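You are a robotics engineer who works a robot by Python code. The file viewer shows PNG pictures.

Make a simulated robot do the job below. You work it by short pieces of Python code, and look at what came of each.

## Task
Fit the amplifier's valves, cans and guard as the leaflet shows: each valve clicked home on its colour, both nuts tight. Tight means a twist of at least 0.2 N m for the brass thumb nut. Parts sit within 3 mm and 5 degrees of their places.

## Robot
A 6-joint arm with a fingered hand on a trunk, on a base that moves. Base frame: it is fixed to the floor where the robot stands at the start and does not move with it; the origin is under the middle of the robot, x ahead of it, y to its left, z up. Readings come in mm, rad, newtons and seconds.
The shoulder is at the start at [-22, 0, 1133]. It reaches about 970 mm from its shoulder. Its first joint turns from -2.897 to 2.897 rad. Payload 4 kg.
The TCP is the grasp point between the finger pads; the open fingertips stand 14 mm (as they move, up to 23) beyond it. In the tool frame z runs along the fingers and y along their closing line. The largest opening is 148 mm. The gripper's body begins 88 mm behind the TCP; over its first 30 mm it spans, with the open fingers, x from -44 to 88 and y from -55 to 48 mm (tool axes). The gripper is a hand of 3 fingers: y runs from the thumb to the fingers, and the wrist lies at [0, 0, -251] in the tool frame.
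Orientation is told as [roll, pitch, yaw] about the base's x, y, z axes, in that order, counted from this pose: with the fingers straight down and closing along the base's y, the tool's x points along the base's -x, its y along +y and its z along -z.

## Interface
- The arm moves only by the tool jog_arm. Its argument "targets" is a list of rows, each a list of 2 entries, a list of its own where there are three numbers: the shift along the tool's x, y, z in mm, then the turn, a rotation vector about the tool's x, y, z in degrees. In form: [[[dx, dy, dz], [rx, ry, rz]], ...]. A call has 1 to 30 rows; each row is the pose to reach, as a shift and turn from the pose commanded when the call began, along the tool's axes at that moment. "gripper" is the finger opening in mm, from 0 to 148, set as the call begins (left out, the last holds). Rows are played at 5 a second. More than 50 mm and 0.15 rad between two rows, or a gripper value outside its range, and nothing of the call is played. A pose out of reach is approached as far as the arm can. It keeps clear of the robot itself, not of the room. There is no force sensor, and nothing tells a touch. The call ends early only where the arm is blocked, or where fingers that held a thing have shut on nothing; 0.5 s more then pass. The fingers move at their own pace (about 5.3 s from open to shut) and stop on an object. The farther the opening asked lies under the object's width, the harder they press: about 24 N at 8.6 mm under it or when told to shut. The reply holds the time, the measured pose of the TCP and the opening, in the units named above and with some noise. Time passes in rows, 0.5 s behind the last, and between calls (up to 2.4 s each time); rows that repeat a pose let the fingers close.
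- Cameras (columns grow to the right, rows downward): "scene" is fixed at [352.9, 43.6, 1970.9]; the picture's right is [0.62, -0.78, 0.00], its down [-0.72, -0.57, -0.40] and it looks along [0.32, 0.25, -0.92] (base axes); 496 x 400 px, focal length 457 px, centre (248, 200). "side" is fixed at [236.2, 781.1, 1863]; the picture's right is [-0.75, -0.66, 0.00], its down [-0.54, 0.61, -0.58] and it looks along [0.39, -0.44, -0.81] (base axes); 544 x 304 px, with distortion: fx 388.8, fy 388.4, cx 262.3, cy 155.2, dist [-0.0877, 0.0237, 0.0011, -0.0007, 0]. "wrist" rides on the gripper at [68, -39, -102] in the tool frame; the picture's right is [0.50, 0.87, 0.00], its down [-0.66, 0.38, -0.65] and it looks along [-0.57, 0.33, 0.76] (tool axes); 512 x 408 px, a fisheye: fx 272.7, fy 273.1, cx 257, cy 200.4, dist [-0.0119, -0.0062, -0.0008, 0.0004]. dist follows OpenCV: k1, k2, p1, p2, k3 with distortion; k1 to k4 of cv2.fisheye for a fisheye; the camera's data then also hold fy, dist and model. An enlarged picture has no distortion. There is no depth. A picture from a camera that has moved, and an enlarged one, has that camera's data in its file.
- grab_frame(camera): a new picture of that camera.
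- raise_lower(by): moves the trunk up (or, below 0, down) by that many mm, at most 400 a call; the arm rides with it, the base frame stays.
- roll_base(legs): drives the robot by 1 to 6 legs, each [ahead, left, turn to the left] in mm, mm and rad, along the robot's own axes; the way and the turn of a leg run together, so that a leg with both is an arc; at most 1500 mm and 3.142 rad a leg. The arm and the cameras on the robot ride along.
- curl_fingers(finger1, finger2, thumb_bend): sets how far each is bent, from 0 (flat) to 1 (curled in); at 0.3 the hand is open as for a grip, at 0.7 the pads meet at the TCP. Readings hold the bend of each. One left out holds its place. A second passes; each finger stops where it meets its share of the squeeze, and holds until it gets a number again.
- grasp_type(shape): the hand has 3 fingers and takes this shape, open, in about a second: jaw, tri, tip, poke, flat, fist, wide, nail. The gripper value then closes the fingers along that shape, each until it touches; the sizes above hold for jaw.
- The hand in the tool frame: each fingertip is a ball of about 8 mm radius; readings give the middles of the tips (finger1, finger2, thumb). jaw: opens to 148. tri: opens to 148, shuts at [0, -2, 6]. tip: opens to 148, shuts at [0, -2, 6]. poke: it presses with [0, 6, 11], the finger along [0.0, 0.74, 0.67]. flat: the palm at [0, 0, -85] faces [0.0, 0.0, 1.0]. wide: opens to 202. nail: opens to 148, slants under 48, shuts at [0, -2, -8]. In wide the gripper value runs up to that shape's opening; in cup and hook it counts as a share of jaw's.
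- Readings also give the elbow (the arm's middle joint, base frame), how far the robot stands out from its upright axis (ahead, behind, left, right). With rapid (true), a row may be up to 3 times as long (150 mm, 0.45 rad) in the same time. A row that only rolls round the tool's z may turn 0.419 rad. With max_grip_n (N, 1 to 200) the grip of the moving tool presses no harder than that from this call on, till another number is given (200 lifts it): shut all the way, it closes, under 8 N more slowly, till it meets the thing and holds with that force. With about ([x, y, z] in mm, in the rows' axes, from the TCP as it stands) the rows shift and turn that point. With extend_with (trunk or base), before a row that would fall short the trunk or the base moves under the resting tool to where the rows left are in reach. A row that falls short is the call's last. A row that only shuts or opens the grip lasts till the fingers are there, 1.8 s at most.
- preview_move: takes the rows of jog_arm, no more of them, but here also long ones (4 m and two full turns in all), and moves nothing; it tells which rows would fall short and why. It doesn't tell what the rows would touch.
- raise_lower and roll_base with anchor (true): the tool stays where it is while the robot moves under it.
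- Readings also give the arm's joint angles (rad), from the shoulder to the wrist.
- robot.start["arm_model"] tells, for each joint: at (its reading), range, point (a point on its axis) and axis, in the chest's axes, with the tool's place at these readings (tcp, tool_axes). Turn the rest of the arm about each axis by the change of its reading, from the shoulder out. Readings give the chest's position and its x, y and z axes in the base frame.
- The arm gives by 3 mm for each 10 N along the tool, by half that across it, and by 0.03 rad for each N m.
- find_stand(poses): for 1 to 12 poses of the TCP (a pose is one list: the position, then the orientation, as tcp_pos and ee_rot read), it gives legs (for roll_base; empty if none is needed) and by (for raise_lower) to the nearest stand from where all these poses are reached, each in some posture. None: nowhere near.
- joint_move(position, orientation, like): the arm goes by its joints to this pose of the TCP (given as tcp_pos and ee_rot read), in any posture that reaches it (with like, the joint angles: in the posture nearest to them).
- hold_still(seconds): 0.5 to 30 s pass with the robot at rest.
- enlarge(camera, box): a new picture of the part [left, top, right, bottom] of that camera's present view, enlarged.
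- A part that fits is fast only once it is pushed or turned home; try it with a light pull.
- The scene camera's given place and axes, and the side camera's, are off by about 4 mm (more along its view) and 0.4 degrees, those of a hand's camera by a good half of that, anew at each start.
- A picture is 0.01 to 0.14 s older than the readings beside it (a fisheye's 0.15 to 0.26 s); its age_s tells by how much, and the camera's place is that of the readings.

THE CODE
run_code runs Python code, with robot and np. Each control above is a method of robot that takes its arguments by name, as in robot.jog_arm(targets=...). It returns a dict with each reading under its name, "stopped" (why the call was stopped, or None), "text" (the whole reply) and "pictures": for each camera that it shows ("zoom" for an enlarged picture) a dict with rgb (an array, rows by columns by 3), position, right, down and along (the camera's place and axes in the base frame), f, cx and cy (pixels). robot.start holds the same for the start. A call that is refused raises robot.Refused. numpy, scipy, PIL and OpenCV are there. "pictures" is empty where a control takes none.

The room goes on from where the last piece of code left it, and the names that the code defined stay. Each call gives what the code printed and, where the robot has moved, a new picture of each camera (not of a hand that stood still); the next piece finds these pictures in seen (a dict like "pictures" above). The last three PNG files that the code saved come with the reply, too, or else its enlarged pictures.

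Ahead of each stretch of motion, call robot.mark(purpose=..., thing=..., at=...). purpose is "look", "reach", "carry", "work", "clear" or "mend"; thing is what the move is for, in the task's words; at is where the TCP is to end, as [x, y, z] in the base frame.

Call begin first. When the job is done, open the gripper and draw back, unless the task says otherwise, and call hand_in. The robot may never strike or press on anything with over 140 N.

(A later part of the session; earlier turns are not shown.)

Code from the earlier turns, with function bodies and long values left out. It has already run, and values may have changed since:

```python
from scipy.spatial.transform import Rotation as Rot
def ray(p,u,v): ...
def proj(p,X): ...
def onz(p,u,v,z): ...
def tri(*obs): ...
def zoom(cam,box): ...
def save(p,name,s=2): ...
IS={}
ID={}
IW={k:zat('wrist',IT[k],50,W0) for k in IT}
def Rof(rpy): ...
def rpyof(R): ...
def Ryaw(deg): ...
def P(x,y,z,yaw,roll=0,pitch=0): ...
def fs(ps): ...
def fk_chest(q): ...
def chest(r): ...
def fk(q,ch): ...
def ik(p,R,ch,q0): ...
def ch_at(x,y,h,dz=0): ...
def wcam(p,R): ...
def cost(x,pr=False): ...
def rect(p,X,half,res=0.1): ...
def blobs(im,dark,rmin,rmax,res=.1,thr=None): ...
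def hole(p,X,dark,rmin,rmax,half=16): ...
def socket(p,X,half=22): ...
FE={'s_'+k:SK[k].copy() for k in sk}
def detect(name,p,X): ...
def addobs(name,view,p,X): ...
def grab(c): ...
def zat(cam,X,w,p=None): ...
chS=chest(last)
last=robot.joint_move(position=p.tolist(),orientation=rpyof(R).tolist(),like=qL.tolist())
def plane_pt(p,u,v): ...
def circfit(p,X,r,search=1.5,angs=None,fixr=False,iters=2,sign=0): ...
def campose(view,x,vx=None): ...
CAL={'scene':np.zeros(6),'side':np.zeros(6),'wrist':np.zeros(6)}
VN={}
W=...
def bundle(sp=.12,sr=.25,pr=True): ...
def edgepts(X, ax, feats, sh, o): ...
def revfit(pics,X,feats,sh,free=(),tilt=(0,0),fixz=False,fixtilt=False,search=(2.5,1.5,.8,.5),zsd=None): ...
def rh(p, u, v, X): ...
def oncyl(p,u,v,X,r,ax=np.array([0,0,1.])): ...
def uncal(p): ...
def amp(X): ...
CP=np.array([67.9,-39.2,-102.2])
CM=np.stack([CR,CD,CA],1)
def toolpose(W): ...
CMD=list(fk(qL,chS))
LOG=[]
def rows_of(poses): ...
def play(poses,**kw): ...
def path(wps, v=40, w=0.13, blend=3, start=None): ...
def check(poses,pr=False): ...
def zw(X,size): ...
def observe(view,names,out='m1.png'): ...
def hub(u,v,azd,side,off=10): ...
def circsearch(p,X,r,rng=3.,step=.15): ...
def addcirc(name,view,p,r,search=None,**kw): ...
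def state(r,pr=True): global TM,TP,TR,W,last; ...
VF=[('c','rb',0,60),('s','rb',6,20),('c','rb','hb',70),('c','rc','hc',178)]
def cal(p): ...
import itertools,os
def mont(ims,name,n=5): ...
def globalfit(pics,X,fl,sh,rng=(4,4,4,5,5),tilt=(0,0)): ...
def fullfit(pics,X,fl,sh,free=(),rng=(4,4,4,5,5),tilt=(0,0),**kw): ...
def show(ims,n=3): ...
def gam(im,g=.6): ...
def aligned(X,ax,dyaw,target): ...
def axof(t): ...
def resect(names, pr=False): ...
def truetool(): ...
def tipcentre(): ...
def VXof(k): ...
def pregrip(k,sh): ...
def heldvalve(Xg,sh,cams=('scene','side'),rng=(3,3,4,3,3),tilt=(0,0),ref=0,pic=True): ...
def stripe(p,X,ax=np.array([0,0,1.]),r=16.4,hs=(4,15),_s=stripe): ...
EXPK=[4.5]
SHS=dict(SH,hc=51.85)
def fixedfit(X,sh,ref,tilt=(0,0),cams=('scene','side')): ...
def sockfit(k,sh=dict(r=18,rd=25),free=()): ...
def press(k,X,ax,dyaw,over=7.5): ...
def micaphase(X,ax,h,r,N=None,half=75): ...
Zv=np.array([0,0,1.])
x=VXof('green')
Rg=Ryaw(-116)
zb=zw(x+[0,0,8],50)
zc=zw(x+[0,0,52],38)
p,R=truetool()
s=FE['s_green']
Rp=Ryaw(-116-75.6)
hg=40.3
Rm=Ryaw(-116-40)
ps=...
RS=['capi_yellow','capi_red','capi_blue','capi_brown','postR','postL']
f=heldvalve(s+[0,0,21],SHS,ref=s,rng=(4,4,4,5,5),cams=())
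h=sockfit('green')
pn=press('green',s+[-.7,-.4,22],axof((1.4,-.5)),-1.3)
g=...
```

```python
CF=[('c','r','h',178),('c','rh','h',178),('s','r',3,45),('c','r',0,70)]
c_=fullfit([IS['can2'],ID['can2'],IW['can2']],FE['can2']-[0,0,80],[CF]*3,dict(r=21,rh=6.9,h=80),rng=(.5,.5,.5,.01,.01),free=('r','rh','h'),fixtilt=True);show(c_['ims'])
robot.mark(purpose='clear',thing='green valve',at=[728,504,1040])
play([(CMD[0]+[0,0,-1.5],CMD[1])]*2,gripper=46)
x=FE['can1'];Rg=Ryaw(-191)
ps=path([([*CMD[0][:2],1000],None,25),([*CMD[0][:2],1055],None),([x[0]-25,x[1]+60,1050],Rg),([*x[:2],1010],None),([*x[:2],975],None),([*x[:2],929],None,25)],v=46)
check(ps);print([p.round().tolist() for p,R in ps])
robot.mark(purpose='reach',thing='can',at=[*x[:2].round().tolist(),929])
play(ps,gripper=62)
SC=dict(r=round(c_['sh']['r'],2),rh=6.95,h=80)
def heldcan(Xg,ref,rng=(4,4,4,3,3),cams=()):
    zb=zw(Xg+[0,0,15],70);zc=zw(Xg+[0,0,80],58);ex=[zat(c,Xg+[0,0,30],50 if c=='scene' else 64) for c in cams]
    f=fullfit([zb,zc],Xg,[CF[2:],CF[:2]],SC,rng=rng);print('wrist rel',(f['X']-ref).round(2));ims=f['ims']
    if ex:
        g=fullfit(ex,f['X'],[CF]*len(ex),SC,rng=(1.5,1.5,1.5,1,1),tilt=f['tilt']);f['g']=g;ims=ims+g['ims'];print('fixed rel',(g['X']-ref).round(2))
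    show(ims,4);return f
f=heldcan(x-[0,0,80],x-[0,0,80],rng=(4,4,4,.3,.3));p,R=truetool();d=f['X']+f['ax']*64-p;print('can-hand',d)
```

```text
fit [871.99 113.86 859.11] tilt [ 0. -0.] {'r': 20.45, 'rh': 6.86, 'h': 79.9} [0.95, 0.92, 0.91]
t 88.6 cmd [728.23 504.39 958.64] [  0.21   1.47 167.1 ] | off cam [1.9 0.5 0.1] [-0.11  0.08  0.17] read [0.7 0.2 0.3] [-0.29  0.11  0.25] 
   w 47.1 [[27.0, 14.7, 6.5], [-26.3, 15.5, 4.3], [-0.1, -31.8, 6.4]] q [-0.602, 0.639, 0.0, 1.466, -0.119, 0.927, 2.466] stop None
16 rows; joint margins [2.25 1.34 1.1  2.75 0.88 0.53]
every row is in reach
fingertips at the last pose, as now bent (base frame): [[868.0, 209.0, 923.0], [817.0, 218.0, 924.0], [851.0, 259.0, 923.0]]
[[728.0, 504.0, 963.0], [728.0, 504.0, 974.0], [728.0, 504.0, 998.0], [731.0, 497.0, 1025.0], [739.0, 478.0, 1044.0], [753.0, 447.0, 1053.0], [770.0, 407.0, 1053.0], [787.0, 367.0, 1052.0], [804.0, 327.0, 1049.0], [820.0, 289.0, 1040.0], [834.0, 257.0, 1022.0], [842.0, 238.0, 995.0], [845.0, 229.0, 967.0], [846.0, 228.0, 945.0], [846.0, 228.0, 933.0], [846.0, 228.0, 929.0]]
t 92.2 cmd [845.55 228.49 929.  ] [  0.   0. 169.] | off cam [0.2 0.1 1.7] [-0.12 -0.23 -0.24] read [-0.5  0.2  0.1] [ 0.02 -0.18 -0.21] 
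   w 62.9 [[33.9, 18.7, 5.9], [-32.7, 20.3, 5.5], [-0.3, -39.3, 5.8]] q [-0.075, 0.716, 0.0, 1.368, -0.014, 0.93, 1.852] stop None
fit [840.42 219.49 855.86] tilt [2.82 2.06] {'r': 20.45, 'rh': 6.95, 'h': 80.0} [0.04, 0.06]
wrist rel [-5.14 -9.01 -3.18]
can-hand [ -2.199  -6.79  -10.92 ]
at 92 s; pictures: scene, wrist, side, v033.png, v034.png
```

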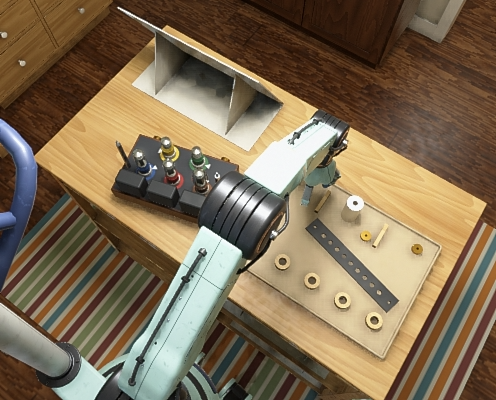

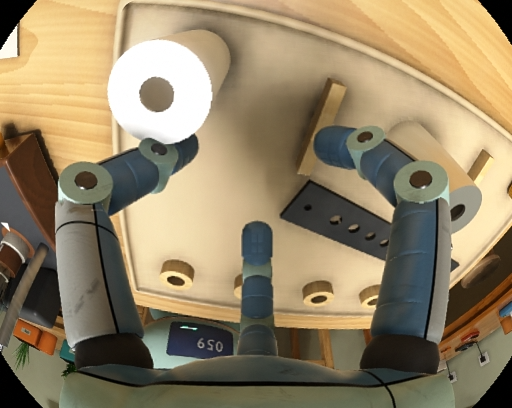

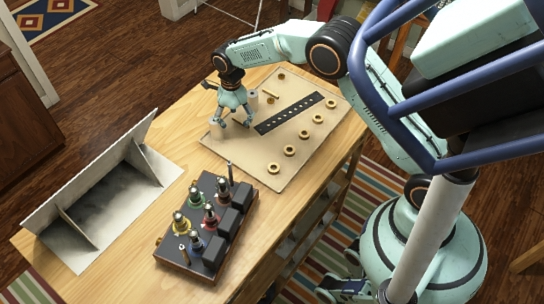

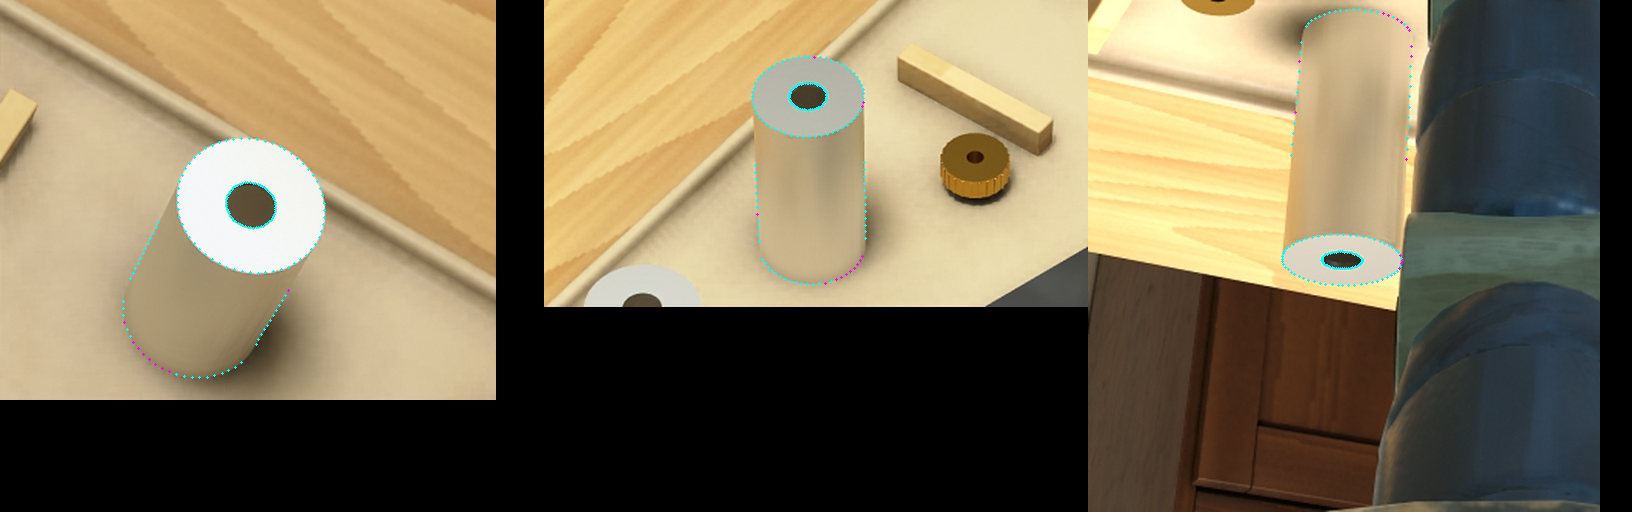

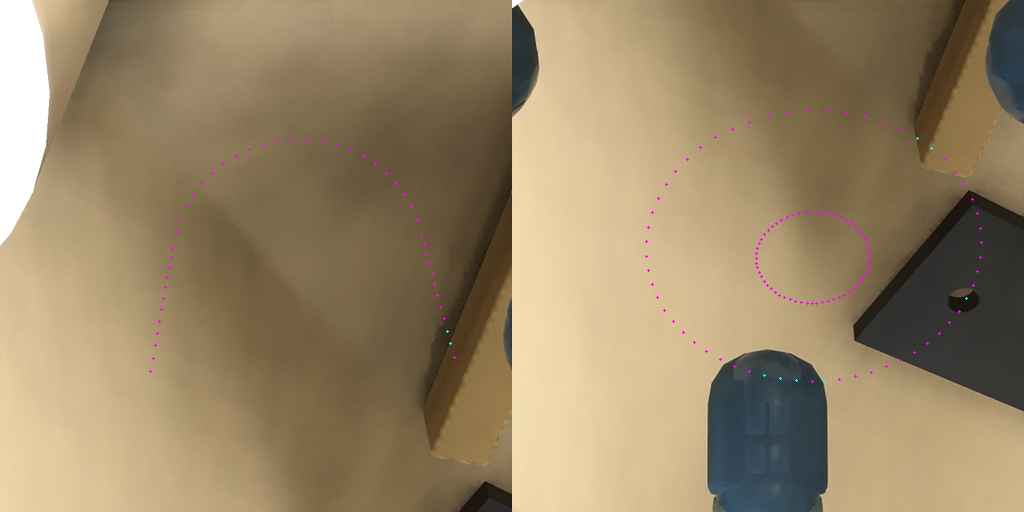

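```python
resect(['gA'])
x=onz(cal(W),157,94,939);print(x,x-FE['can1'])
f=heldcan(x-[0,0,80],x-[0,0,80],rng=(4,4,4,4,4),cams=('side',))
show([zat('side',x-[0,20,30],100),zat('scene',x-[0,20,30],100),zoom('wrist',[70,10,270,210])])
```

```text
resect [('gA', 0.01)] [-0.04 -0.45  0.02  0.46 -0.05 -0.08]
[880.939 279.781 939.   ] [35.387 51.287 -0.042]
fit [878.09 278.33 861.39] tilt [2.43 0.68] {'r': 20.45, 'rh': 6.95, 'h': 80.0} [0.96, 0.97]
wrist rel [-2.85 -1.45  2.39]
fit [875.02 279.17 862.49] tilt [2.43 0.63] {'r': 20.45, 'rh': 6.95, 'h': 80.0} [0.68]
fixed rel [-5.92 -0.61  3.49]
at 92 s; pictures: v035.png, v036.png
```

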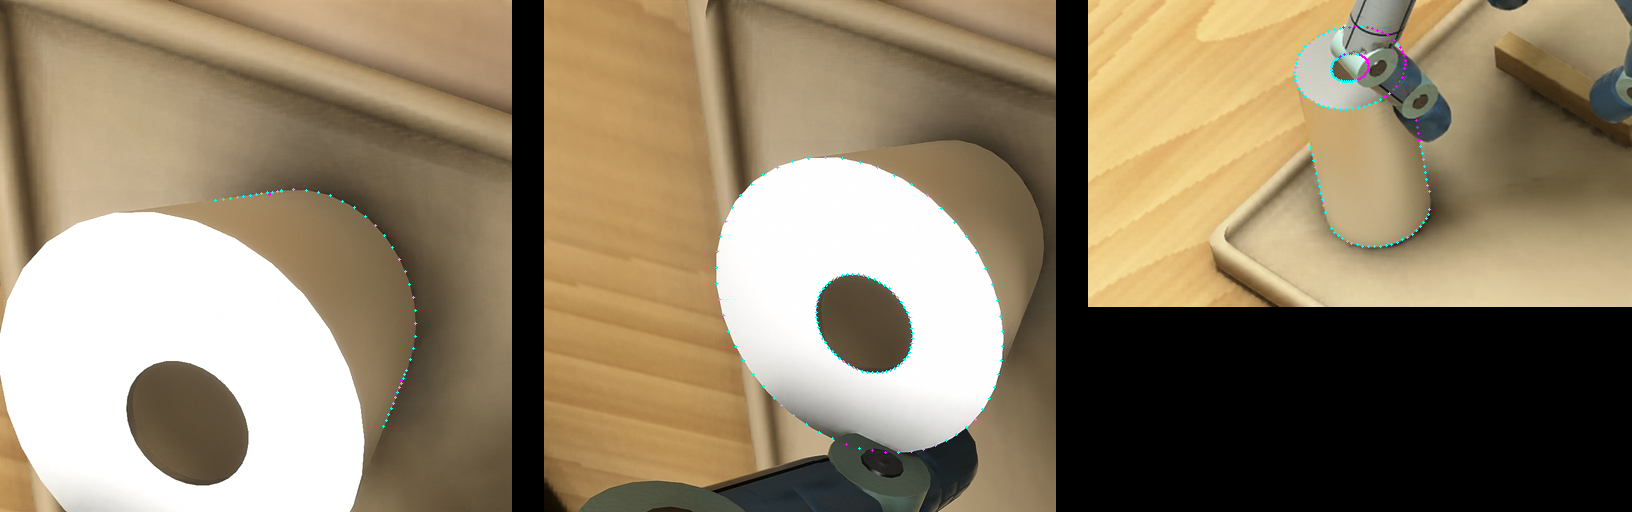

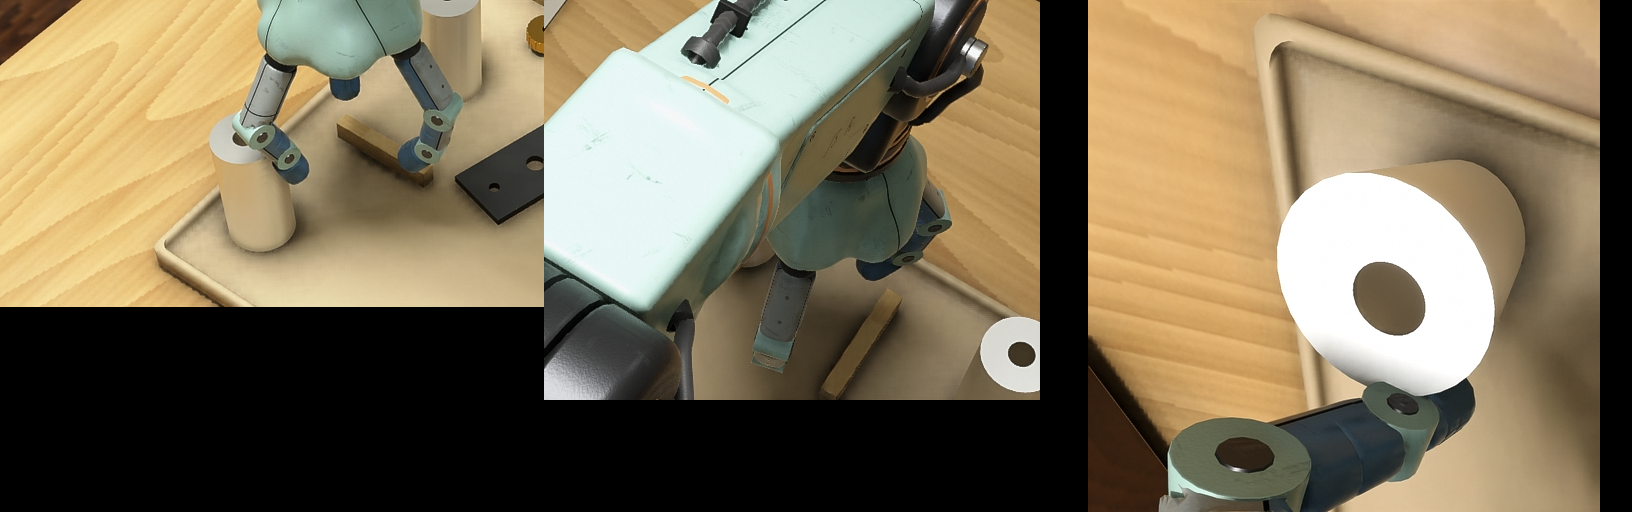

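```python
robot.mark(purpose='mend',thing='can',at=[876,278,929])
c0=CMD[0].copy()
ps=path([(c0+[-4,-1,12],None,5),(c0+[-4,-1,42],None,15),([876,278,976],None,20)],v=20,blend=1.5)
check(ps);play(ps)
x=np.array([876.5,278.5,939.])
f=heldcan(x-[0,0,80],x-[0,0,80],rng=(6,6,4,1,1),cams=('side',));p,R=truetool();d=f['X']+f['ax']*64-p;print('can-hand',d)
```

```text
10 rows; joint margins [2.71 1.3  1.09 2.84 0.88 1.08]
every row is in reach
fingertips at the last pose, as now bent (base frame): [[906.0, 253.0, 970.0], [840.0, 265.0, 970.0], [883.0, 316.0, 970.0]]
t 94.6 cmd [876. 278. 976.] [  0.   0. 169.] | off cam [ 1.4  0.  -1.1] [-0.15 -0.2  -0.18] read [ 1.6 -0.2  0.3] [-0.09 -0.16 -0.21] 
   w 62.9 [[33.9, 18.7, 5.9], [-32.7, 20.3, 5.5], [-0.3, -39.3, 5.8]] q [-0.15, 0.763, 0.0, 1.131, -0.023, 1.124, 1.93] stop None
fit [878.29 279.6  858.94] tilt [-0.09 -0.  ] {'r': 20.45, 'rh': 6.95, 'h': 80.0} [1.0, 0.99]
wrist rel [ 1.79  1.1  -0.06]
fit [876.13 278.19 859.71] tilt [ 0.1  -0.01] {'r': 20.45, 'rh': 6.95, 'h': 80.0} [0.99]
fixed rel [-0.37 -0.31  0.71]
can-hand [  0.754   1.554 -51.975]
at 95 s; pictures: scene, wrist, side, v037.png
```

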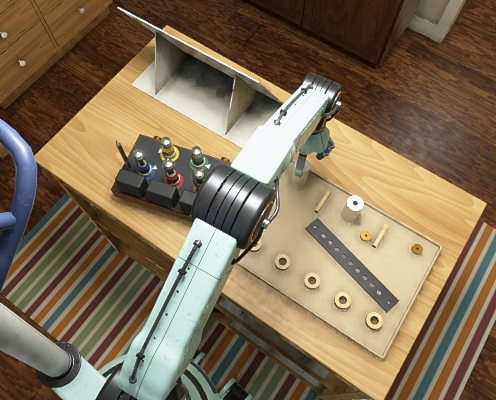

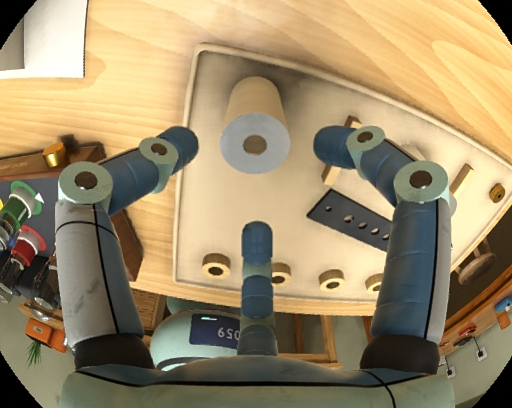

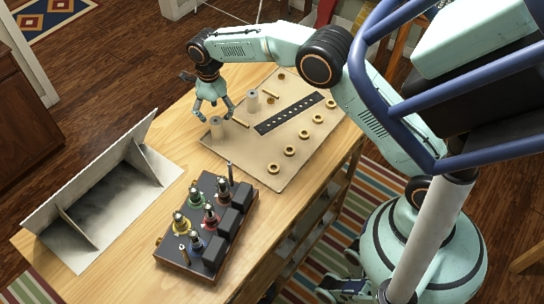

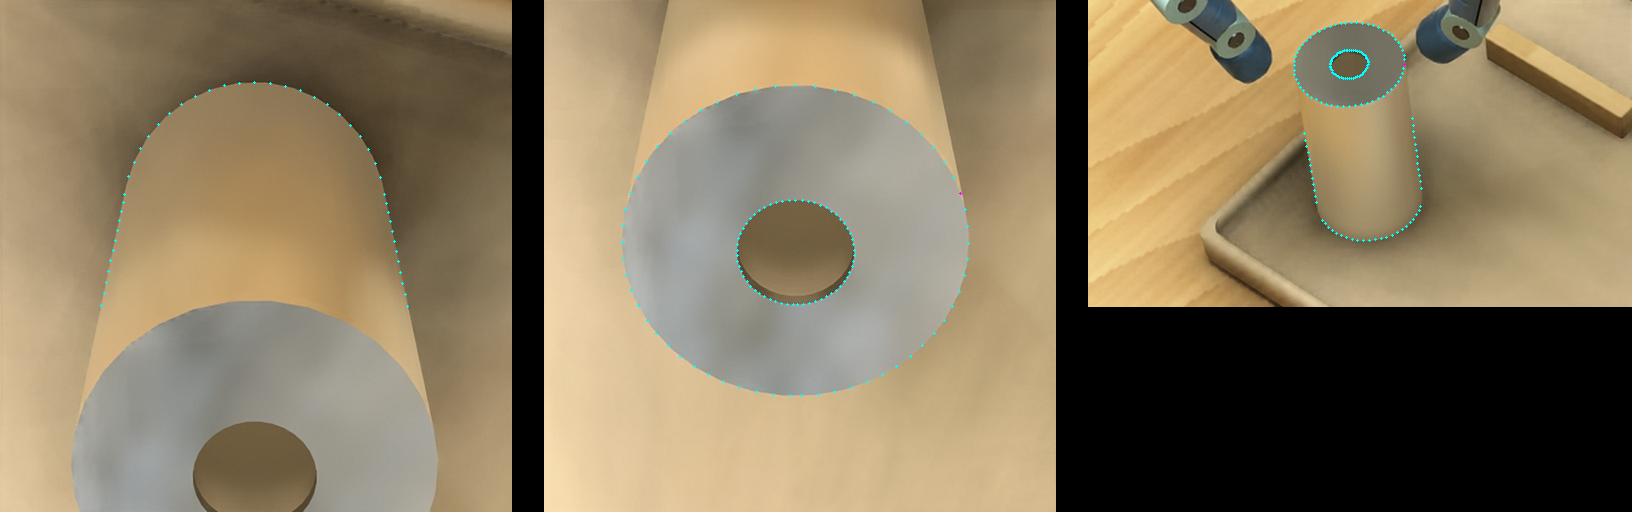

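```python
robot.mark(purpose='reach',thing='can',at=[877,279,929])
play(path([([CMD[0][0]+.7,CMD[0][1]+1.2,929],None)],v=22,blend=2))
f=heldcan(x-[0,0,80],x-[0,0,80],rng=(4,4,4,.5,.5));p,R=truetool();d=f['X']+f['ax']*64-p;print('can-hand',d)
assert min(f['q'])>.6 and np.hypot(*d[:2])<3
play([(CMD[0]+[d[0]*.7,d[1]*.7,0],CMD[1])]+[(CMD[0]+[d[0]*.7,d[1]*.7,0],CMD[1])]*3,gripper=0,max_grip_n=16)
assert 33<last['width']<44
s=FE['s_yellow'];hg=69
ps=path([([*CMD[0][:2],960],None,25),([835,320,1072],None),([s[0],s[1],1072],None),([s[0],s[1],988+hg],None,20)],v=44,blend=3)
check(ps);print([p.round().tolist() for p,R in ps])
robot.mark(purpose='carry',thing='can',at=[701,583,973])
play(ps)
FE['capi_green']=FE['s_green']+[0,0,52.9];RS=['capi_green','capi_red','capi_blue','capi_brown','postR','postL'];resect(RS)
f=heldcan(np.r_[s[:2],988],s,rng=(5,5,4,4,4),cams=('scene','side'))
```

```text
t 95.9 cmd [876.7 279.2 929. ] [  0.   0. 169.] | off cam [-0.8 -0.8 -0.3] [-0.13 -0.19 -0.2 ] read [-0.7  0.1 -1. ] [ 0.02 -0.18 -0.21] 
   w 62.9 [[33.9, 18.7, 5.9], [-32.7, 20.3, 5.5], [-0.3, -39.3, 5.8]] q [-0.15, 0.819, 0.0, 1.166, -0.024, 1.031, 1.93] stop None
fit [876.37 277.62 859.34] tilt [-0.05  0.07] {'r': 20.45, 'rh': 6.95, 'h': 80.0} [1.0, 1.0]
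wrist rel [-0.13 -0.88  0.34]
can-hand [ 0.396 -0.698 -5.374]
t 98.1 cmd [876.98 278.71 929.  ] [  0.   0. 169.] | off cam [-0.8 -0.7 -0.1] [-0.13 -0.2  -0.2 ] read [-0.6  0.2 -0.9] [ 0.02 -0.18 -0.21] 
   w 36.6 [[23.0, 13.6, 5.1], [-20.4, 12.1, 4.8], [1.1, -24.8, 4.8]] q [-0.15, 0.819, 0.0, 1.164, -0.023, 1.033, 1.93] stop None
15 rows; joint margins [2.12 1.24 1.12 2.77 0.78 0.47]
every row is in reach
fingertips at the last pose, as now bent (base frame): [[721.0, 566.0, 1052.0], [678.0, 575.0, 1052.0], [706.0, 608.0, 1052.0]]
[[877.0, 279.0, 933.0], [876.0, 280.0, 946.0], [870.0, 286.0, 971.0], [860.0, 296.0, 1005.0], [845.0, 312.0, 1038.0], [829.0, 336.0, 1061.0], [811.0, 367.0, 1071.0], [792.0, 405.0, 1072.0], [773.0, 443.0, 1072.0], [753.0, 481.0, 1072.0], [734.0, 519.0, 1072.0], [717.0, 552.0, 1069.0], [706.0, 573.0, 1065.0], [701.0, 583.0, 1060.0], [701.0, 583.0, 1057.0]]
t 101.4 cmd [ 701.05  583.09 1057.  ] [  0.   0. 169.] | off cam [ 1.2 -0.6  0.5] [ 0.   -0.01 -0.19] read [-0.2 -0.4  0.9] [-0.05  0.07 -0.15] 
   w 36.5 [[23.0, 13.6, 5.1], [-20.4, 12.1, 4.8], [1.1, -24.8, 4.8]] q [-0.742, 0.618, 0.0, 1.215, -0.089, 1.218, 2.538] stop None
resect [('capi_green', 0.06), ('capi_red', 0.07), ('capi_blue', 0.01), ('postR', 0.05), ('postL', 0.04)] [-0.12  0.87  0.07 -1.03  0.62  1.13]
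fit [701.47 581.67 990.  ] tilt [0.16 0.28] {'r': 20.45, 'rh': 6.95, 'h': 80.0} [0.89, 0.98]
wrist rel [ 0.42 -1.42 71.46]
fit [701.04 582.19 988.59] tilt [0.19 0.2 ] {'r': 20.45, 'rh': 6.95, 'h': 80.0} [0.85, 0.77]
fixed rel [-0.01 -0.9  70.06]
at 101 s; pictures: scene, wrist, side, v038.png, v039.png
```

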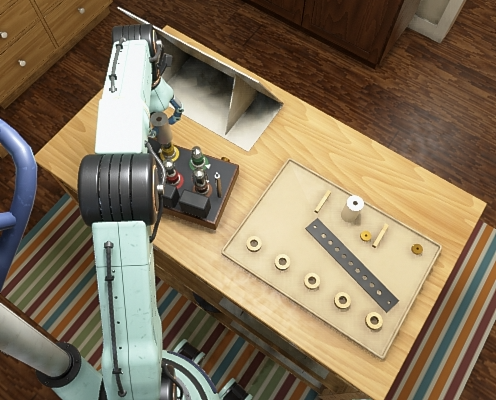

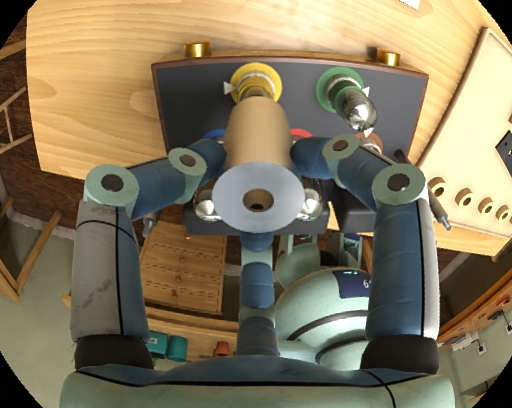

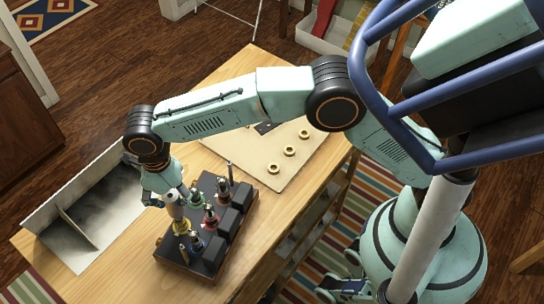

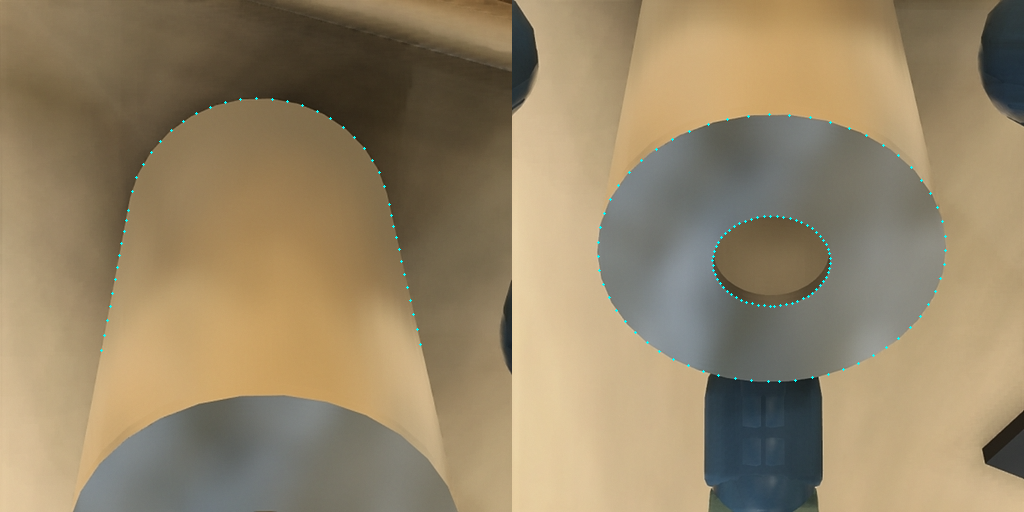

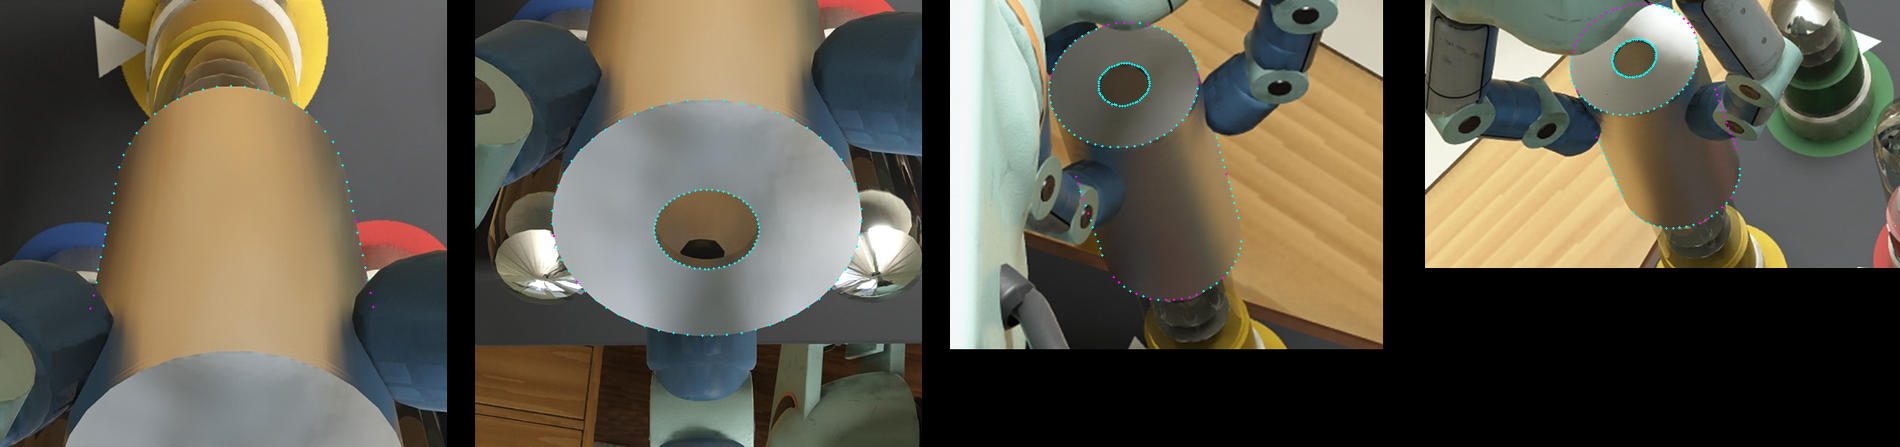

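```python
def lowercan(f,s):
    g=f['g'];X=g['X']*.7+f['X']*.3;X[2]=g['X'][2]
    p1,R1=aligned(X,g['ax'],0,np.r_[s[:2],975]);pn=p1-[0,0,975-903.5]
    play(path([(p1,R1,12),(pn+[0,0,22],R1,14),(pn-[0,0,4],R1,6)],blend=1.5));return pn
pn=lowercan(f,s)
resect(RS);f=heldcan(s-[0,0,13],s,rng=(2,2,6,2,2),cams=('scene','side'));print('true-cmd',truetool()[0]-CMD[0])
```

```text
t 103.8 cmd [700.71 583.91 967.91] [ -0.23   0.15 169.  ] | off cam [ 0.5 -0.5  4.4] [ 0.26 -0.24 -0.22] read [1.  1.6 3.6] [ 0.13 -0.23 -0.21] 
   w 37.0 [[23.1, 14.5, 4.5], [-20.4, 12.1, 4.8], [1.1, -24.8, 4.8]] q [-0.73, 0.698, 0.0, 1.326, -0.098, 1.014, 2.546] stop None
resect [('capi_red', 0.62), ('capi_blue', 0.08), ('postR', 0.18)] [ 0.15 -0.31  0.93  0.85  2.47  8.9 ]
fit [701.73 582.32 903.73] tilt [-0.26  0.23] {'r': 20.45, 'rh': 6.95, 'h': 80.0} [0.89, 0.98]
wrist rel [  0.68  -0.77 -14.81]
fit [701.21 583.13 903.09] tilt [-0.05 -0.09] {'r': 20.45, 'rh': 6.95, 'h': 80.0} [0.69, 0.64]
fixed rel [  0.15   0.04 -15.45]
true-cmd [ 0.423 -1.13   3.467]
at 104 s; pictures: scene, wrist, side, v040.png
```

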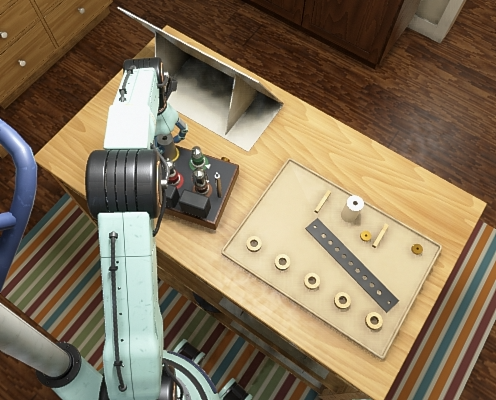

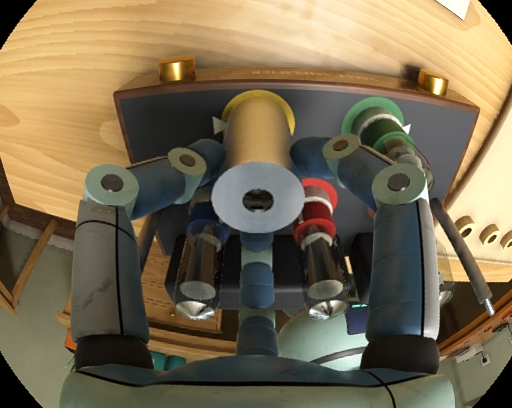

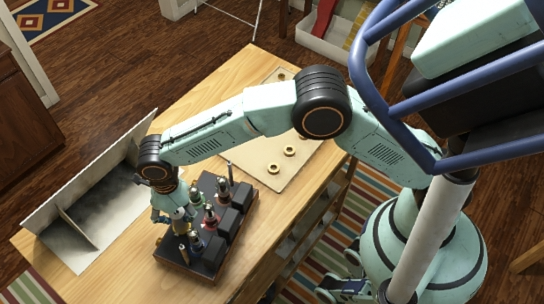

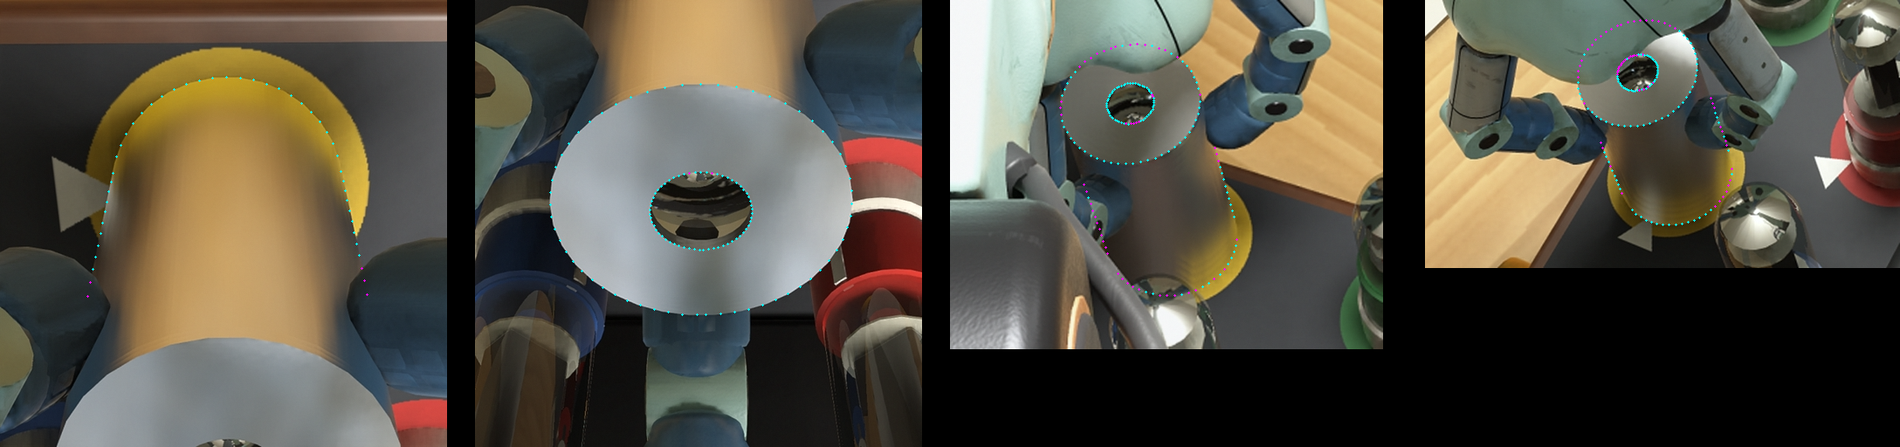

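```python
robot.mark(purpose='work',thing='can',at=pn.round().tolist())
play(path([(pn+[0,0,1.2],None)],v=5,blend=1))
f=heldcan(s-[0,0,14],s,rng=(2,2,3,2,2),cams=('scene','side'))
```

```text
t 104.8 cmd [700.71 583.91 973.11] [ -0.23   0.15 169.  ] | off cam [ 0.7  0.3 -1.3] [ 0.01 -0.14 -0.16] read [ 0.3  0.4 -1.2] [-0.07 -0.07 -0.09] 
   w 37.0 [[23.1, 14.5, 4.5], [-20.6, 13.6, 5.2], [-0.5, -24.0, 4.4]] q [-0.731, 0.698, 0.0, 1.321, -0.098, 1.023, 2.546] stop None
fit [701.6  583.57 903.94] tilt [0.06 0.08] {'r': 20.45, 'rh': 6.95, 'h': 80.0} [0.87, 0.99]
wrist rel [  0.54   0.48 -14.59]
fit [700.58 583.28 903.14] tilt [0.07 0.12] {'r': 20.45, 'rh': 6.95, 'h': 80.0} [0.68, 0.6]
fixed rel [ -0.48   0.19 -15.4 ]
at 105 s; pictures: scene, wrist, side, v041.png
```

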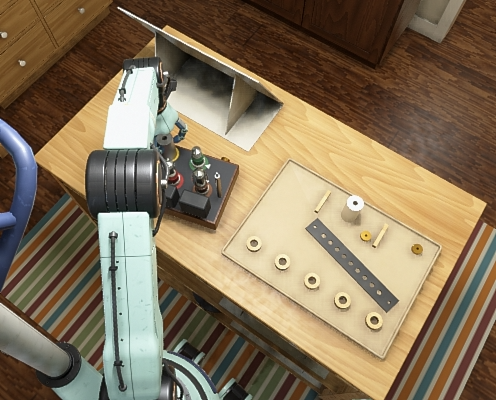

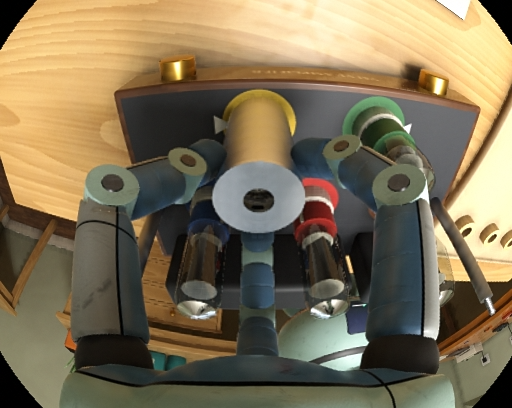

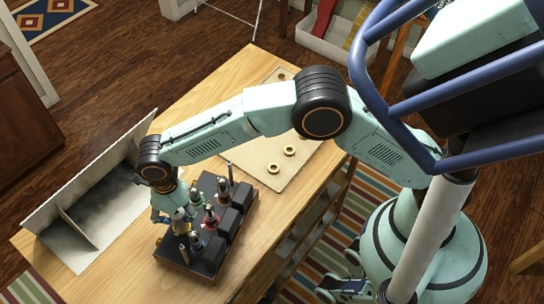

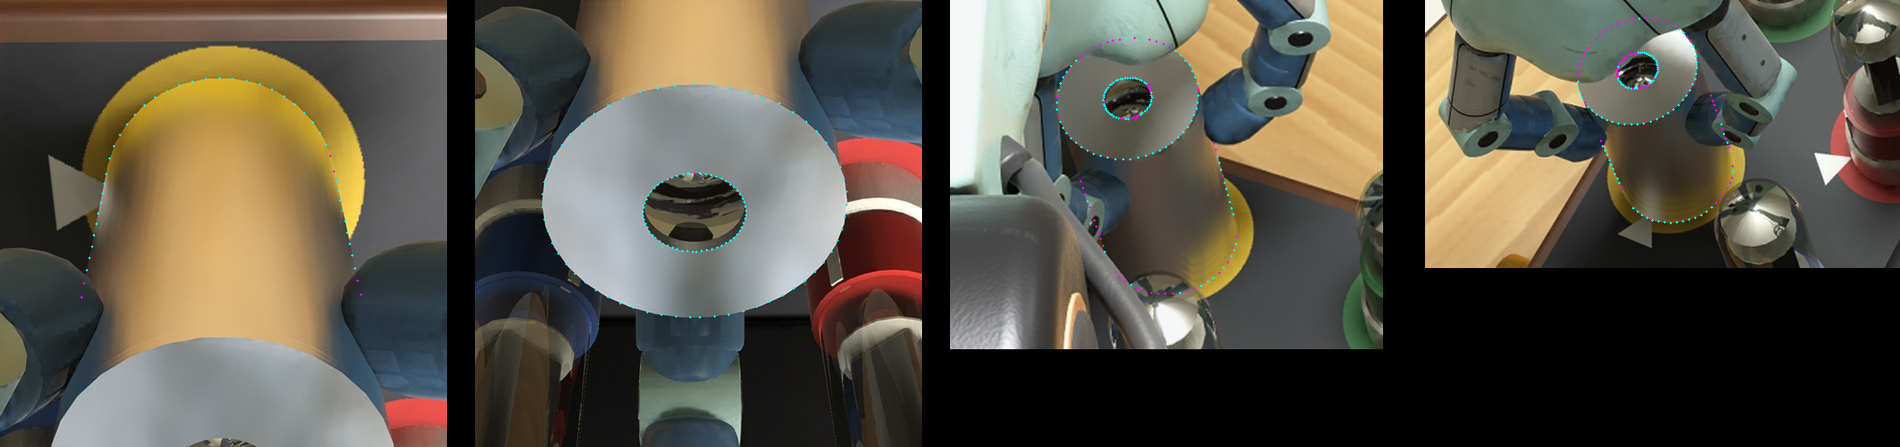

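```python
resect(['capi_blue','postR'])
def tt(v):
    o,A=campose(v,CAL['wrist'],VN[v]);A=A@Rot.from_rotvec(CAL['wrist'][3:]*1e-3).as_matrix().T;R=Rot.from_matrix(A@CM.T).as_matrix();return o-A@CAL['wrist'][:3]-R@CP
for i,L in enumerate(LOG):
    v='w%d'%(i+1);pf,Rf=fk(L[7],chS)
    print(L[0],L[1].round(1),'true',(tt(v)-L[1]).round(1) if v in VN and i>4 else '','fk',(pf-L[1]).round(1),'reads z',round((L[3][2]+L[5][2])/2-L[1][2],1))
```

```text
resect [('capi_blue', 0.0)] [ 0.03 -0.13  0.06  0.11  0.03  0.01]
11.9 [ 966.5  507.1 1291.2] true  fk [ 0.3 -0.2  0.4] reads z 0.7
16.7 [680.1 -81.4 995. ] true  fk [ 0.6  1.7 -0.3] reads z -0.2
16.7 [680.1 -81.4 995. ] true  fk [ 0.6  1.7 -0.3] reads z -0.2
18.0 [678.7 -82.  935. ] true  fk [-0.1  0.3 -0.8] reads z -1.5
19.8 [678.7 -82.  935. ] true  fk [ 0.3  0.1 -0.3] reads z -1.2
25.1 [ 622.8  596.8 1002. ] true  fk [-0.4  0.3 -0.4] reads z -1.0
26.2 [623.2 598.4 991.3] true [-0.4 -1.2 -0.2] fk [-0.5 -0.3  0. ] reads z 0.8
27.7 [623.  598.3 971.7] true [-0.9 -1.2  4.7] fk [ 0.4 -0.   3.6] reads z 4.4
28.4 [623.  598.3 967.2] true [-0.5 -0.8  7.8] fk [0.3 1.2 7.6] reads z 7.6
29.5 [623.  598.3 978. ] true [-0.2 -0.9 -2.1] fk [-0.6  0.2 -1.4] reads z -1.1
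30.6 [623.  598.3 976. ] true  fk [0.8 0.1 0.2] reads z 1.6
34.7 [652.5 257.4 935. ] true  fk [-0.1  0.6 -0.6] reads z -0.1
36.5 [652.5 257.4 935. ] true  fk [-0.1  0.6 -0.6] reads z -0.1
40.6 [648.6 520.5 996. ] true [-0.1  1.7 -1.7] fk [ 0.3  1.7 -1.4] reads z -0.8
42.5 [647.5 521.2 970.7] true [0.2 1.2 4.5] fk [1.2 1.2 5.4] reads z 5.4
43.3 [647.5 521.2 979.6] true [ 0.2  1.3 -3.7] fk [-0.   1.1 -2.1] reads z -2.8
44.2 [647.5 521.2 976.6] true  fk [ 0.7 -0.1  1.1] reads z 1.6
48.8 [665.7  87.8 943. ] true  fk [-0.1  0.3 -1.8] reads z -1.8
50.6 [665.5  88.3 943. ] true  fk [ 0.  -0.1 -1. ] reads z -1.1
54.8 [ 674.7  444.9 1004.1] true [-0.5 -0.3 -0.5] fk [-0.9  0.7 -0.6] reads z 0.6
56.7 [675.1 444.8 978.7] true [-0.6 -0.3  5.7] fk [-0.1  0.8  5.7] reads z 6.6
57.5 [675.1 444.8 987.2] true [-0.5 -0.1 -2.1] fk [-0.6  0.7 -1.4] reads z -1.0
58.4 [675.1 444.8 985.7] true  fk [-0.4  1.   0.9] reads z 1.8
62.6 [672.4   3.1 917. ] true  fk [-0.3 -0.   0.4] reads z 1.2
65.0 [672.3   3.7 917. ] true  fk [-0.2  0.9 -0.2] reads z 0.9
70.5 [701.1 583.1 978.7] true [-1.5  0.6 -0.5] fk [-1.2  0.7  0.2] reads z 0.6
72.6 [703.1 581.1 952.5] true [-1.3  0.6  5.8] fk [-0.1  0.3  5.9] reads z 6.5
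73.7 [703.1 581.1 961. ] true [-1.4  0.3 -2.4] fk [-1.2  0.2 -1.3] reads z -1.5
74.6 [702.1 582.1 959.5] true  fk [-0.3  0.7  1. ] reads z 0.6
78.8 [659.1 172.6 917. ] true  fk [-1.7  0.7 -0.4] reads z -0.1
79.7 [660.1 171.5 917. ] true  fk [-1.6  0.  -0.4] reads z -0.4
84.3 [728.5 503.6 979.8] true [-0.5  0.3  0.5] fk [-1.3  0.7 -0.3] reads z 0.4
86.6 [728.2 504.4 951.6] true [-0.6  0.2  6.2] fk [0.  1.2 6.4] reads z 6.6
87.7 [728.2 504.4 960.1] true [ 0.4  1.1 -1.1] fk [-0.2  1.6 -0.2] reads z -0.8
88.6 [728.2 504.4 958.6] true  fk [ 0.7 -0.5 -0.6] reads z 0.2
92.2 [845.6 228.5 929. ] true [0.6 0.2 1.3] fk [-0.5  0.5  0.2] reads z 0.9
94.6 [876. 278. 976.] true  fk [ 0.6  0.1 -0.8] reads z -0.4
95.9 [876.7 279.2 929. ] true  fk [-0.5 -0.2 -1.1] reads z -0.6
98.1 [877.  278.7 929. ] true  fk [-0.5  0.5 -0.4] reads z -0.5
101.4 [ 701.1  583.1 1057. ] true [ 0.5 -0.8  1.1] fk [-0.4  1.   0.1] reads z 0.7
103.8 [700.7 583.9 967.9] true [ 0.4 -1.1  3.5] fk [0.8 0.7 3.7] reads z 4.0
104.8 [700.7 583.9 973.1] true [ 0.7  0.2 -1.5] fk [0.4 0.8 0.2] reads z -1.3
at 105 s; pictures: 463_zoom.png, 464_zoom.png
```

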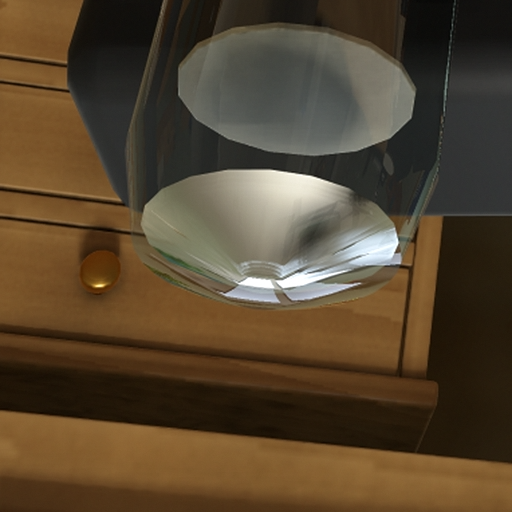

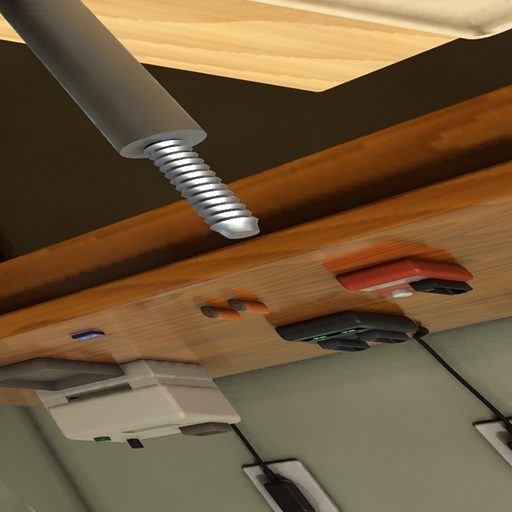

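```python
play([(CMD[0]+[0,0,1],CMD[1]),(CMD[0]+[0,0,2],CMD[1])])
f=heldcan(s-[0,0,14],s,rng=(2,2,3,2,2),cams=('scene','side'))
```

```text
t 105.5 cmd [700.71 583.91 975.11] [ -0.23   0.15 169.  ] | off cam [ 0.  -1.8 -0.8] [ 0.15 -0.12 -0.16] read [ 0.1 -0.  -0.8] [ 0.18 -0.24 -0.09] 
   w 37.0 [[23.1, 14.5, 4.5], [-20.6, 13.6, 5.2], [-0.5, -24.0, 4.4]] q [-0.731, 0.695, 0.0, 1.325, -0.098, 1.023, 2.546] stop None
fit [700.61 581.6  906.44] tilt [0.35 0.04] {'r': 20.45, 'rh': 6.95, 'h': 80.0} [0.87, 0.97]
wrist rel [ -0.44  -1.49 -12.1 ]
fit [700.47 583.21 904.73] tilt [0.31 0.02] {'r': 20.45, 'rh': 6.95, 'h': 80.0} [0.73, 0.62]
fixed rel [ -0.58   0.12 -13.81]
at 105 s; pictures: scene, wrist, side, v042.png
```

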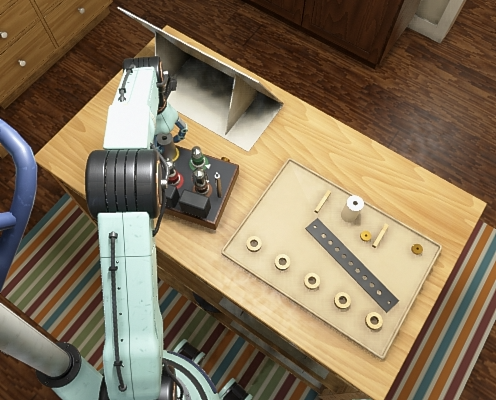

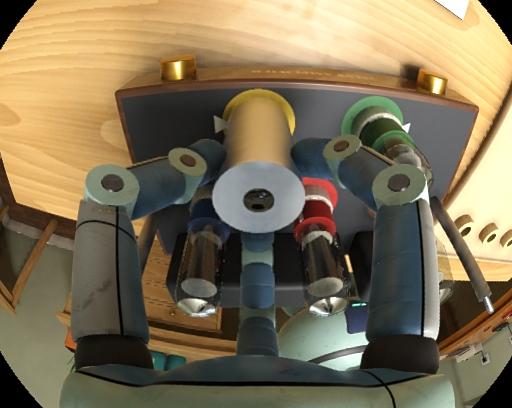

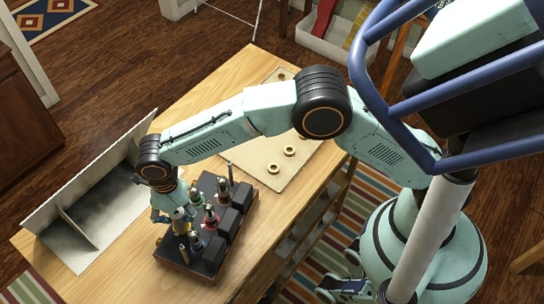

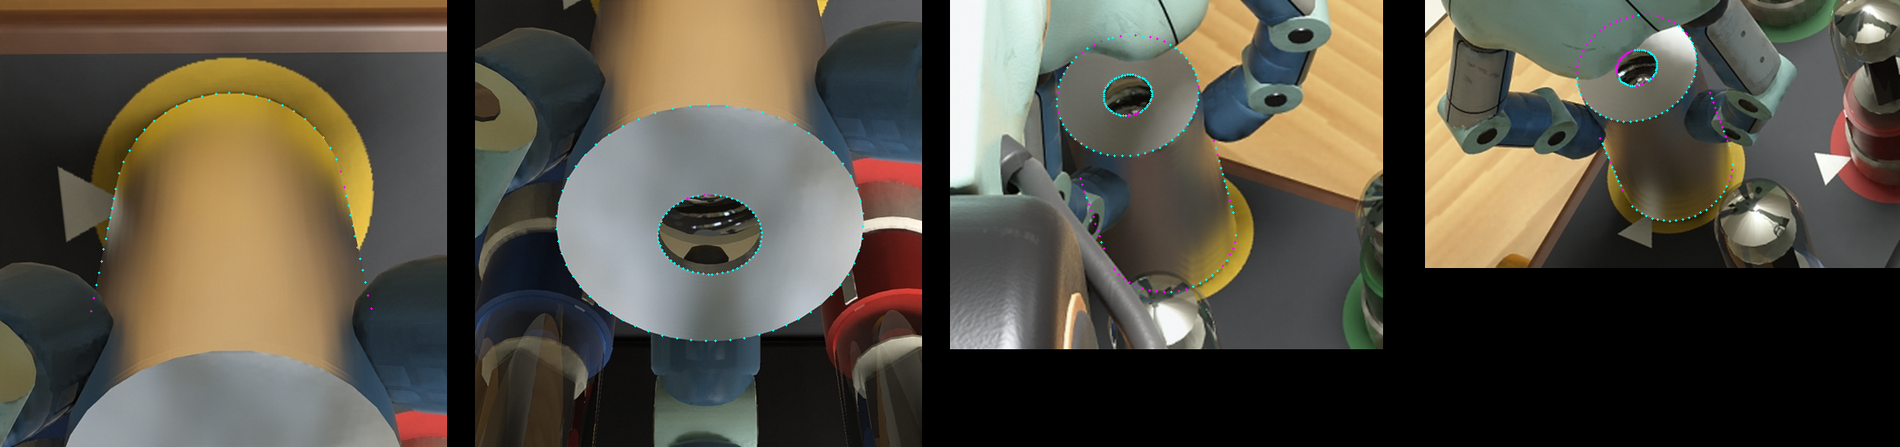

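```python
fs_=sorted(os.listdir('.'));print(len(fs_),[x for x in fs_ if 'zoom' not in x])
for k in('red','blue','brown','green'):
    X=FE['capi_'+k];ob=[]
    for c in('scene','side'):
        pc=cal(zat(c,X,36));Y,e,im=circfit(pc,circsearch(pc,X,11.45,1.5),11.45,.4);print(k,c,(Y-X).round(2),e)
```

```text
54 ['.link', '.mark', '.new', '.shown', 'leaf.png', 'm1.png', 'm2.png', 'm3.png', 'now.json', 'pics', 'printed.txt', 'v000.png', 'v001.png', 'v002.png', 'v003.png', 'v004.png', 'v005.png', 'v006.png', 'v007.png', 'v008.png', 'v009.png', 'v010.png', 'v011.png', 'v012.png', 'v013.png', 'v014.png', 'v015.png', 'v016.png', 'v017.png', 'v018.png', 'v019.png', 'v020.png', 'v021.png', 'v022.png', 'v023.png', 'v024.png', 'v025.png', 'v026.png', 'v027.png', 'v028.png', 'v029.png', 'v030.png', 'v031.png', 'v032.png', 'v033.png', 'v034.png', 'v035.png', 'v036.png', 'v037.png', 'v038.png', 'v039.png', 'v040.png', 'v041.png', 'v042.png']
red scene [-0.06 -0.11  0.  ] (11.52, 0.77)
red side [ 0.1  -0.01  0.  ] (11.47, 0.96)
blue scene [1.45 0.45 0.  ] (11.45, 0.58)
blue side [0.09 0.   0.  ] (11.47, 0.9)
brown scene [-0.05 -0.14  0.  ] (11.49, 0.91)
brown side [0.05 0.03 0.  ] (11.46, 0.89)
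green scene [-0.07 -0.16  0.  ] (11.48, 0.92)
green side [ 0.01 -0.07  0.  ] (11.39, 0.77)
at 105 s; pictures: 477_zoom.png, 478_zoom.png, 479_zoom.png
```

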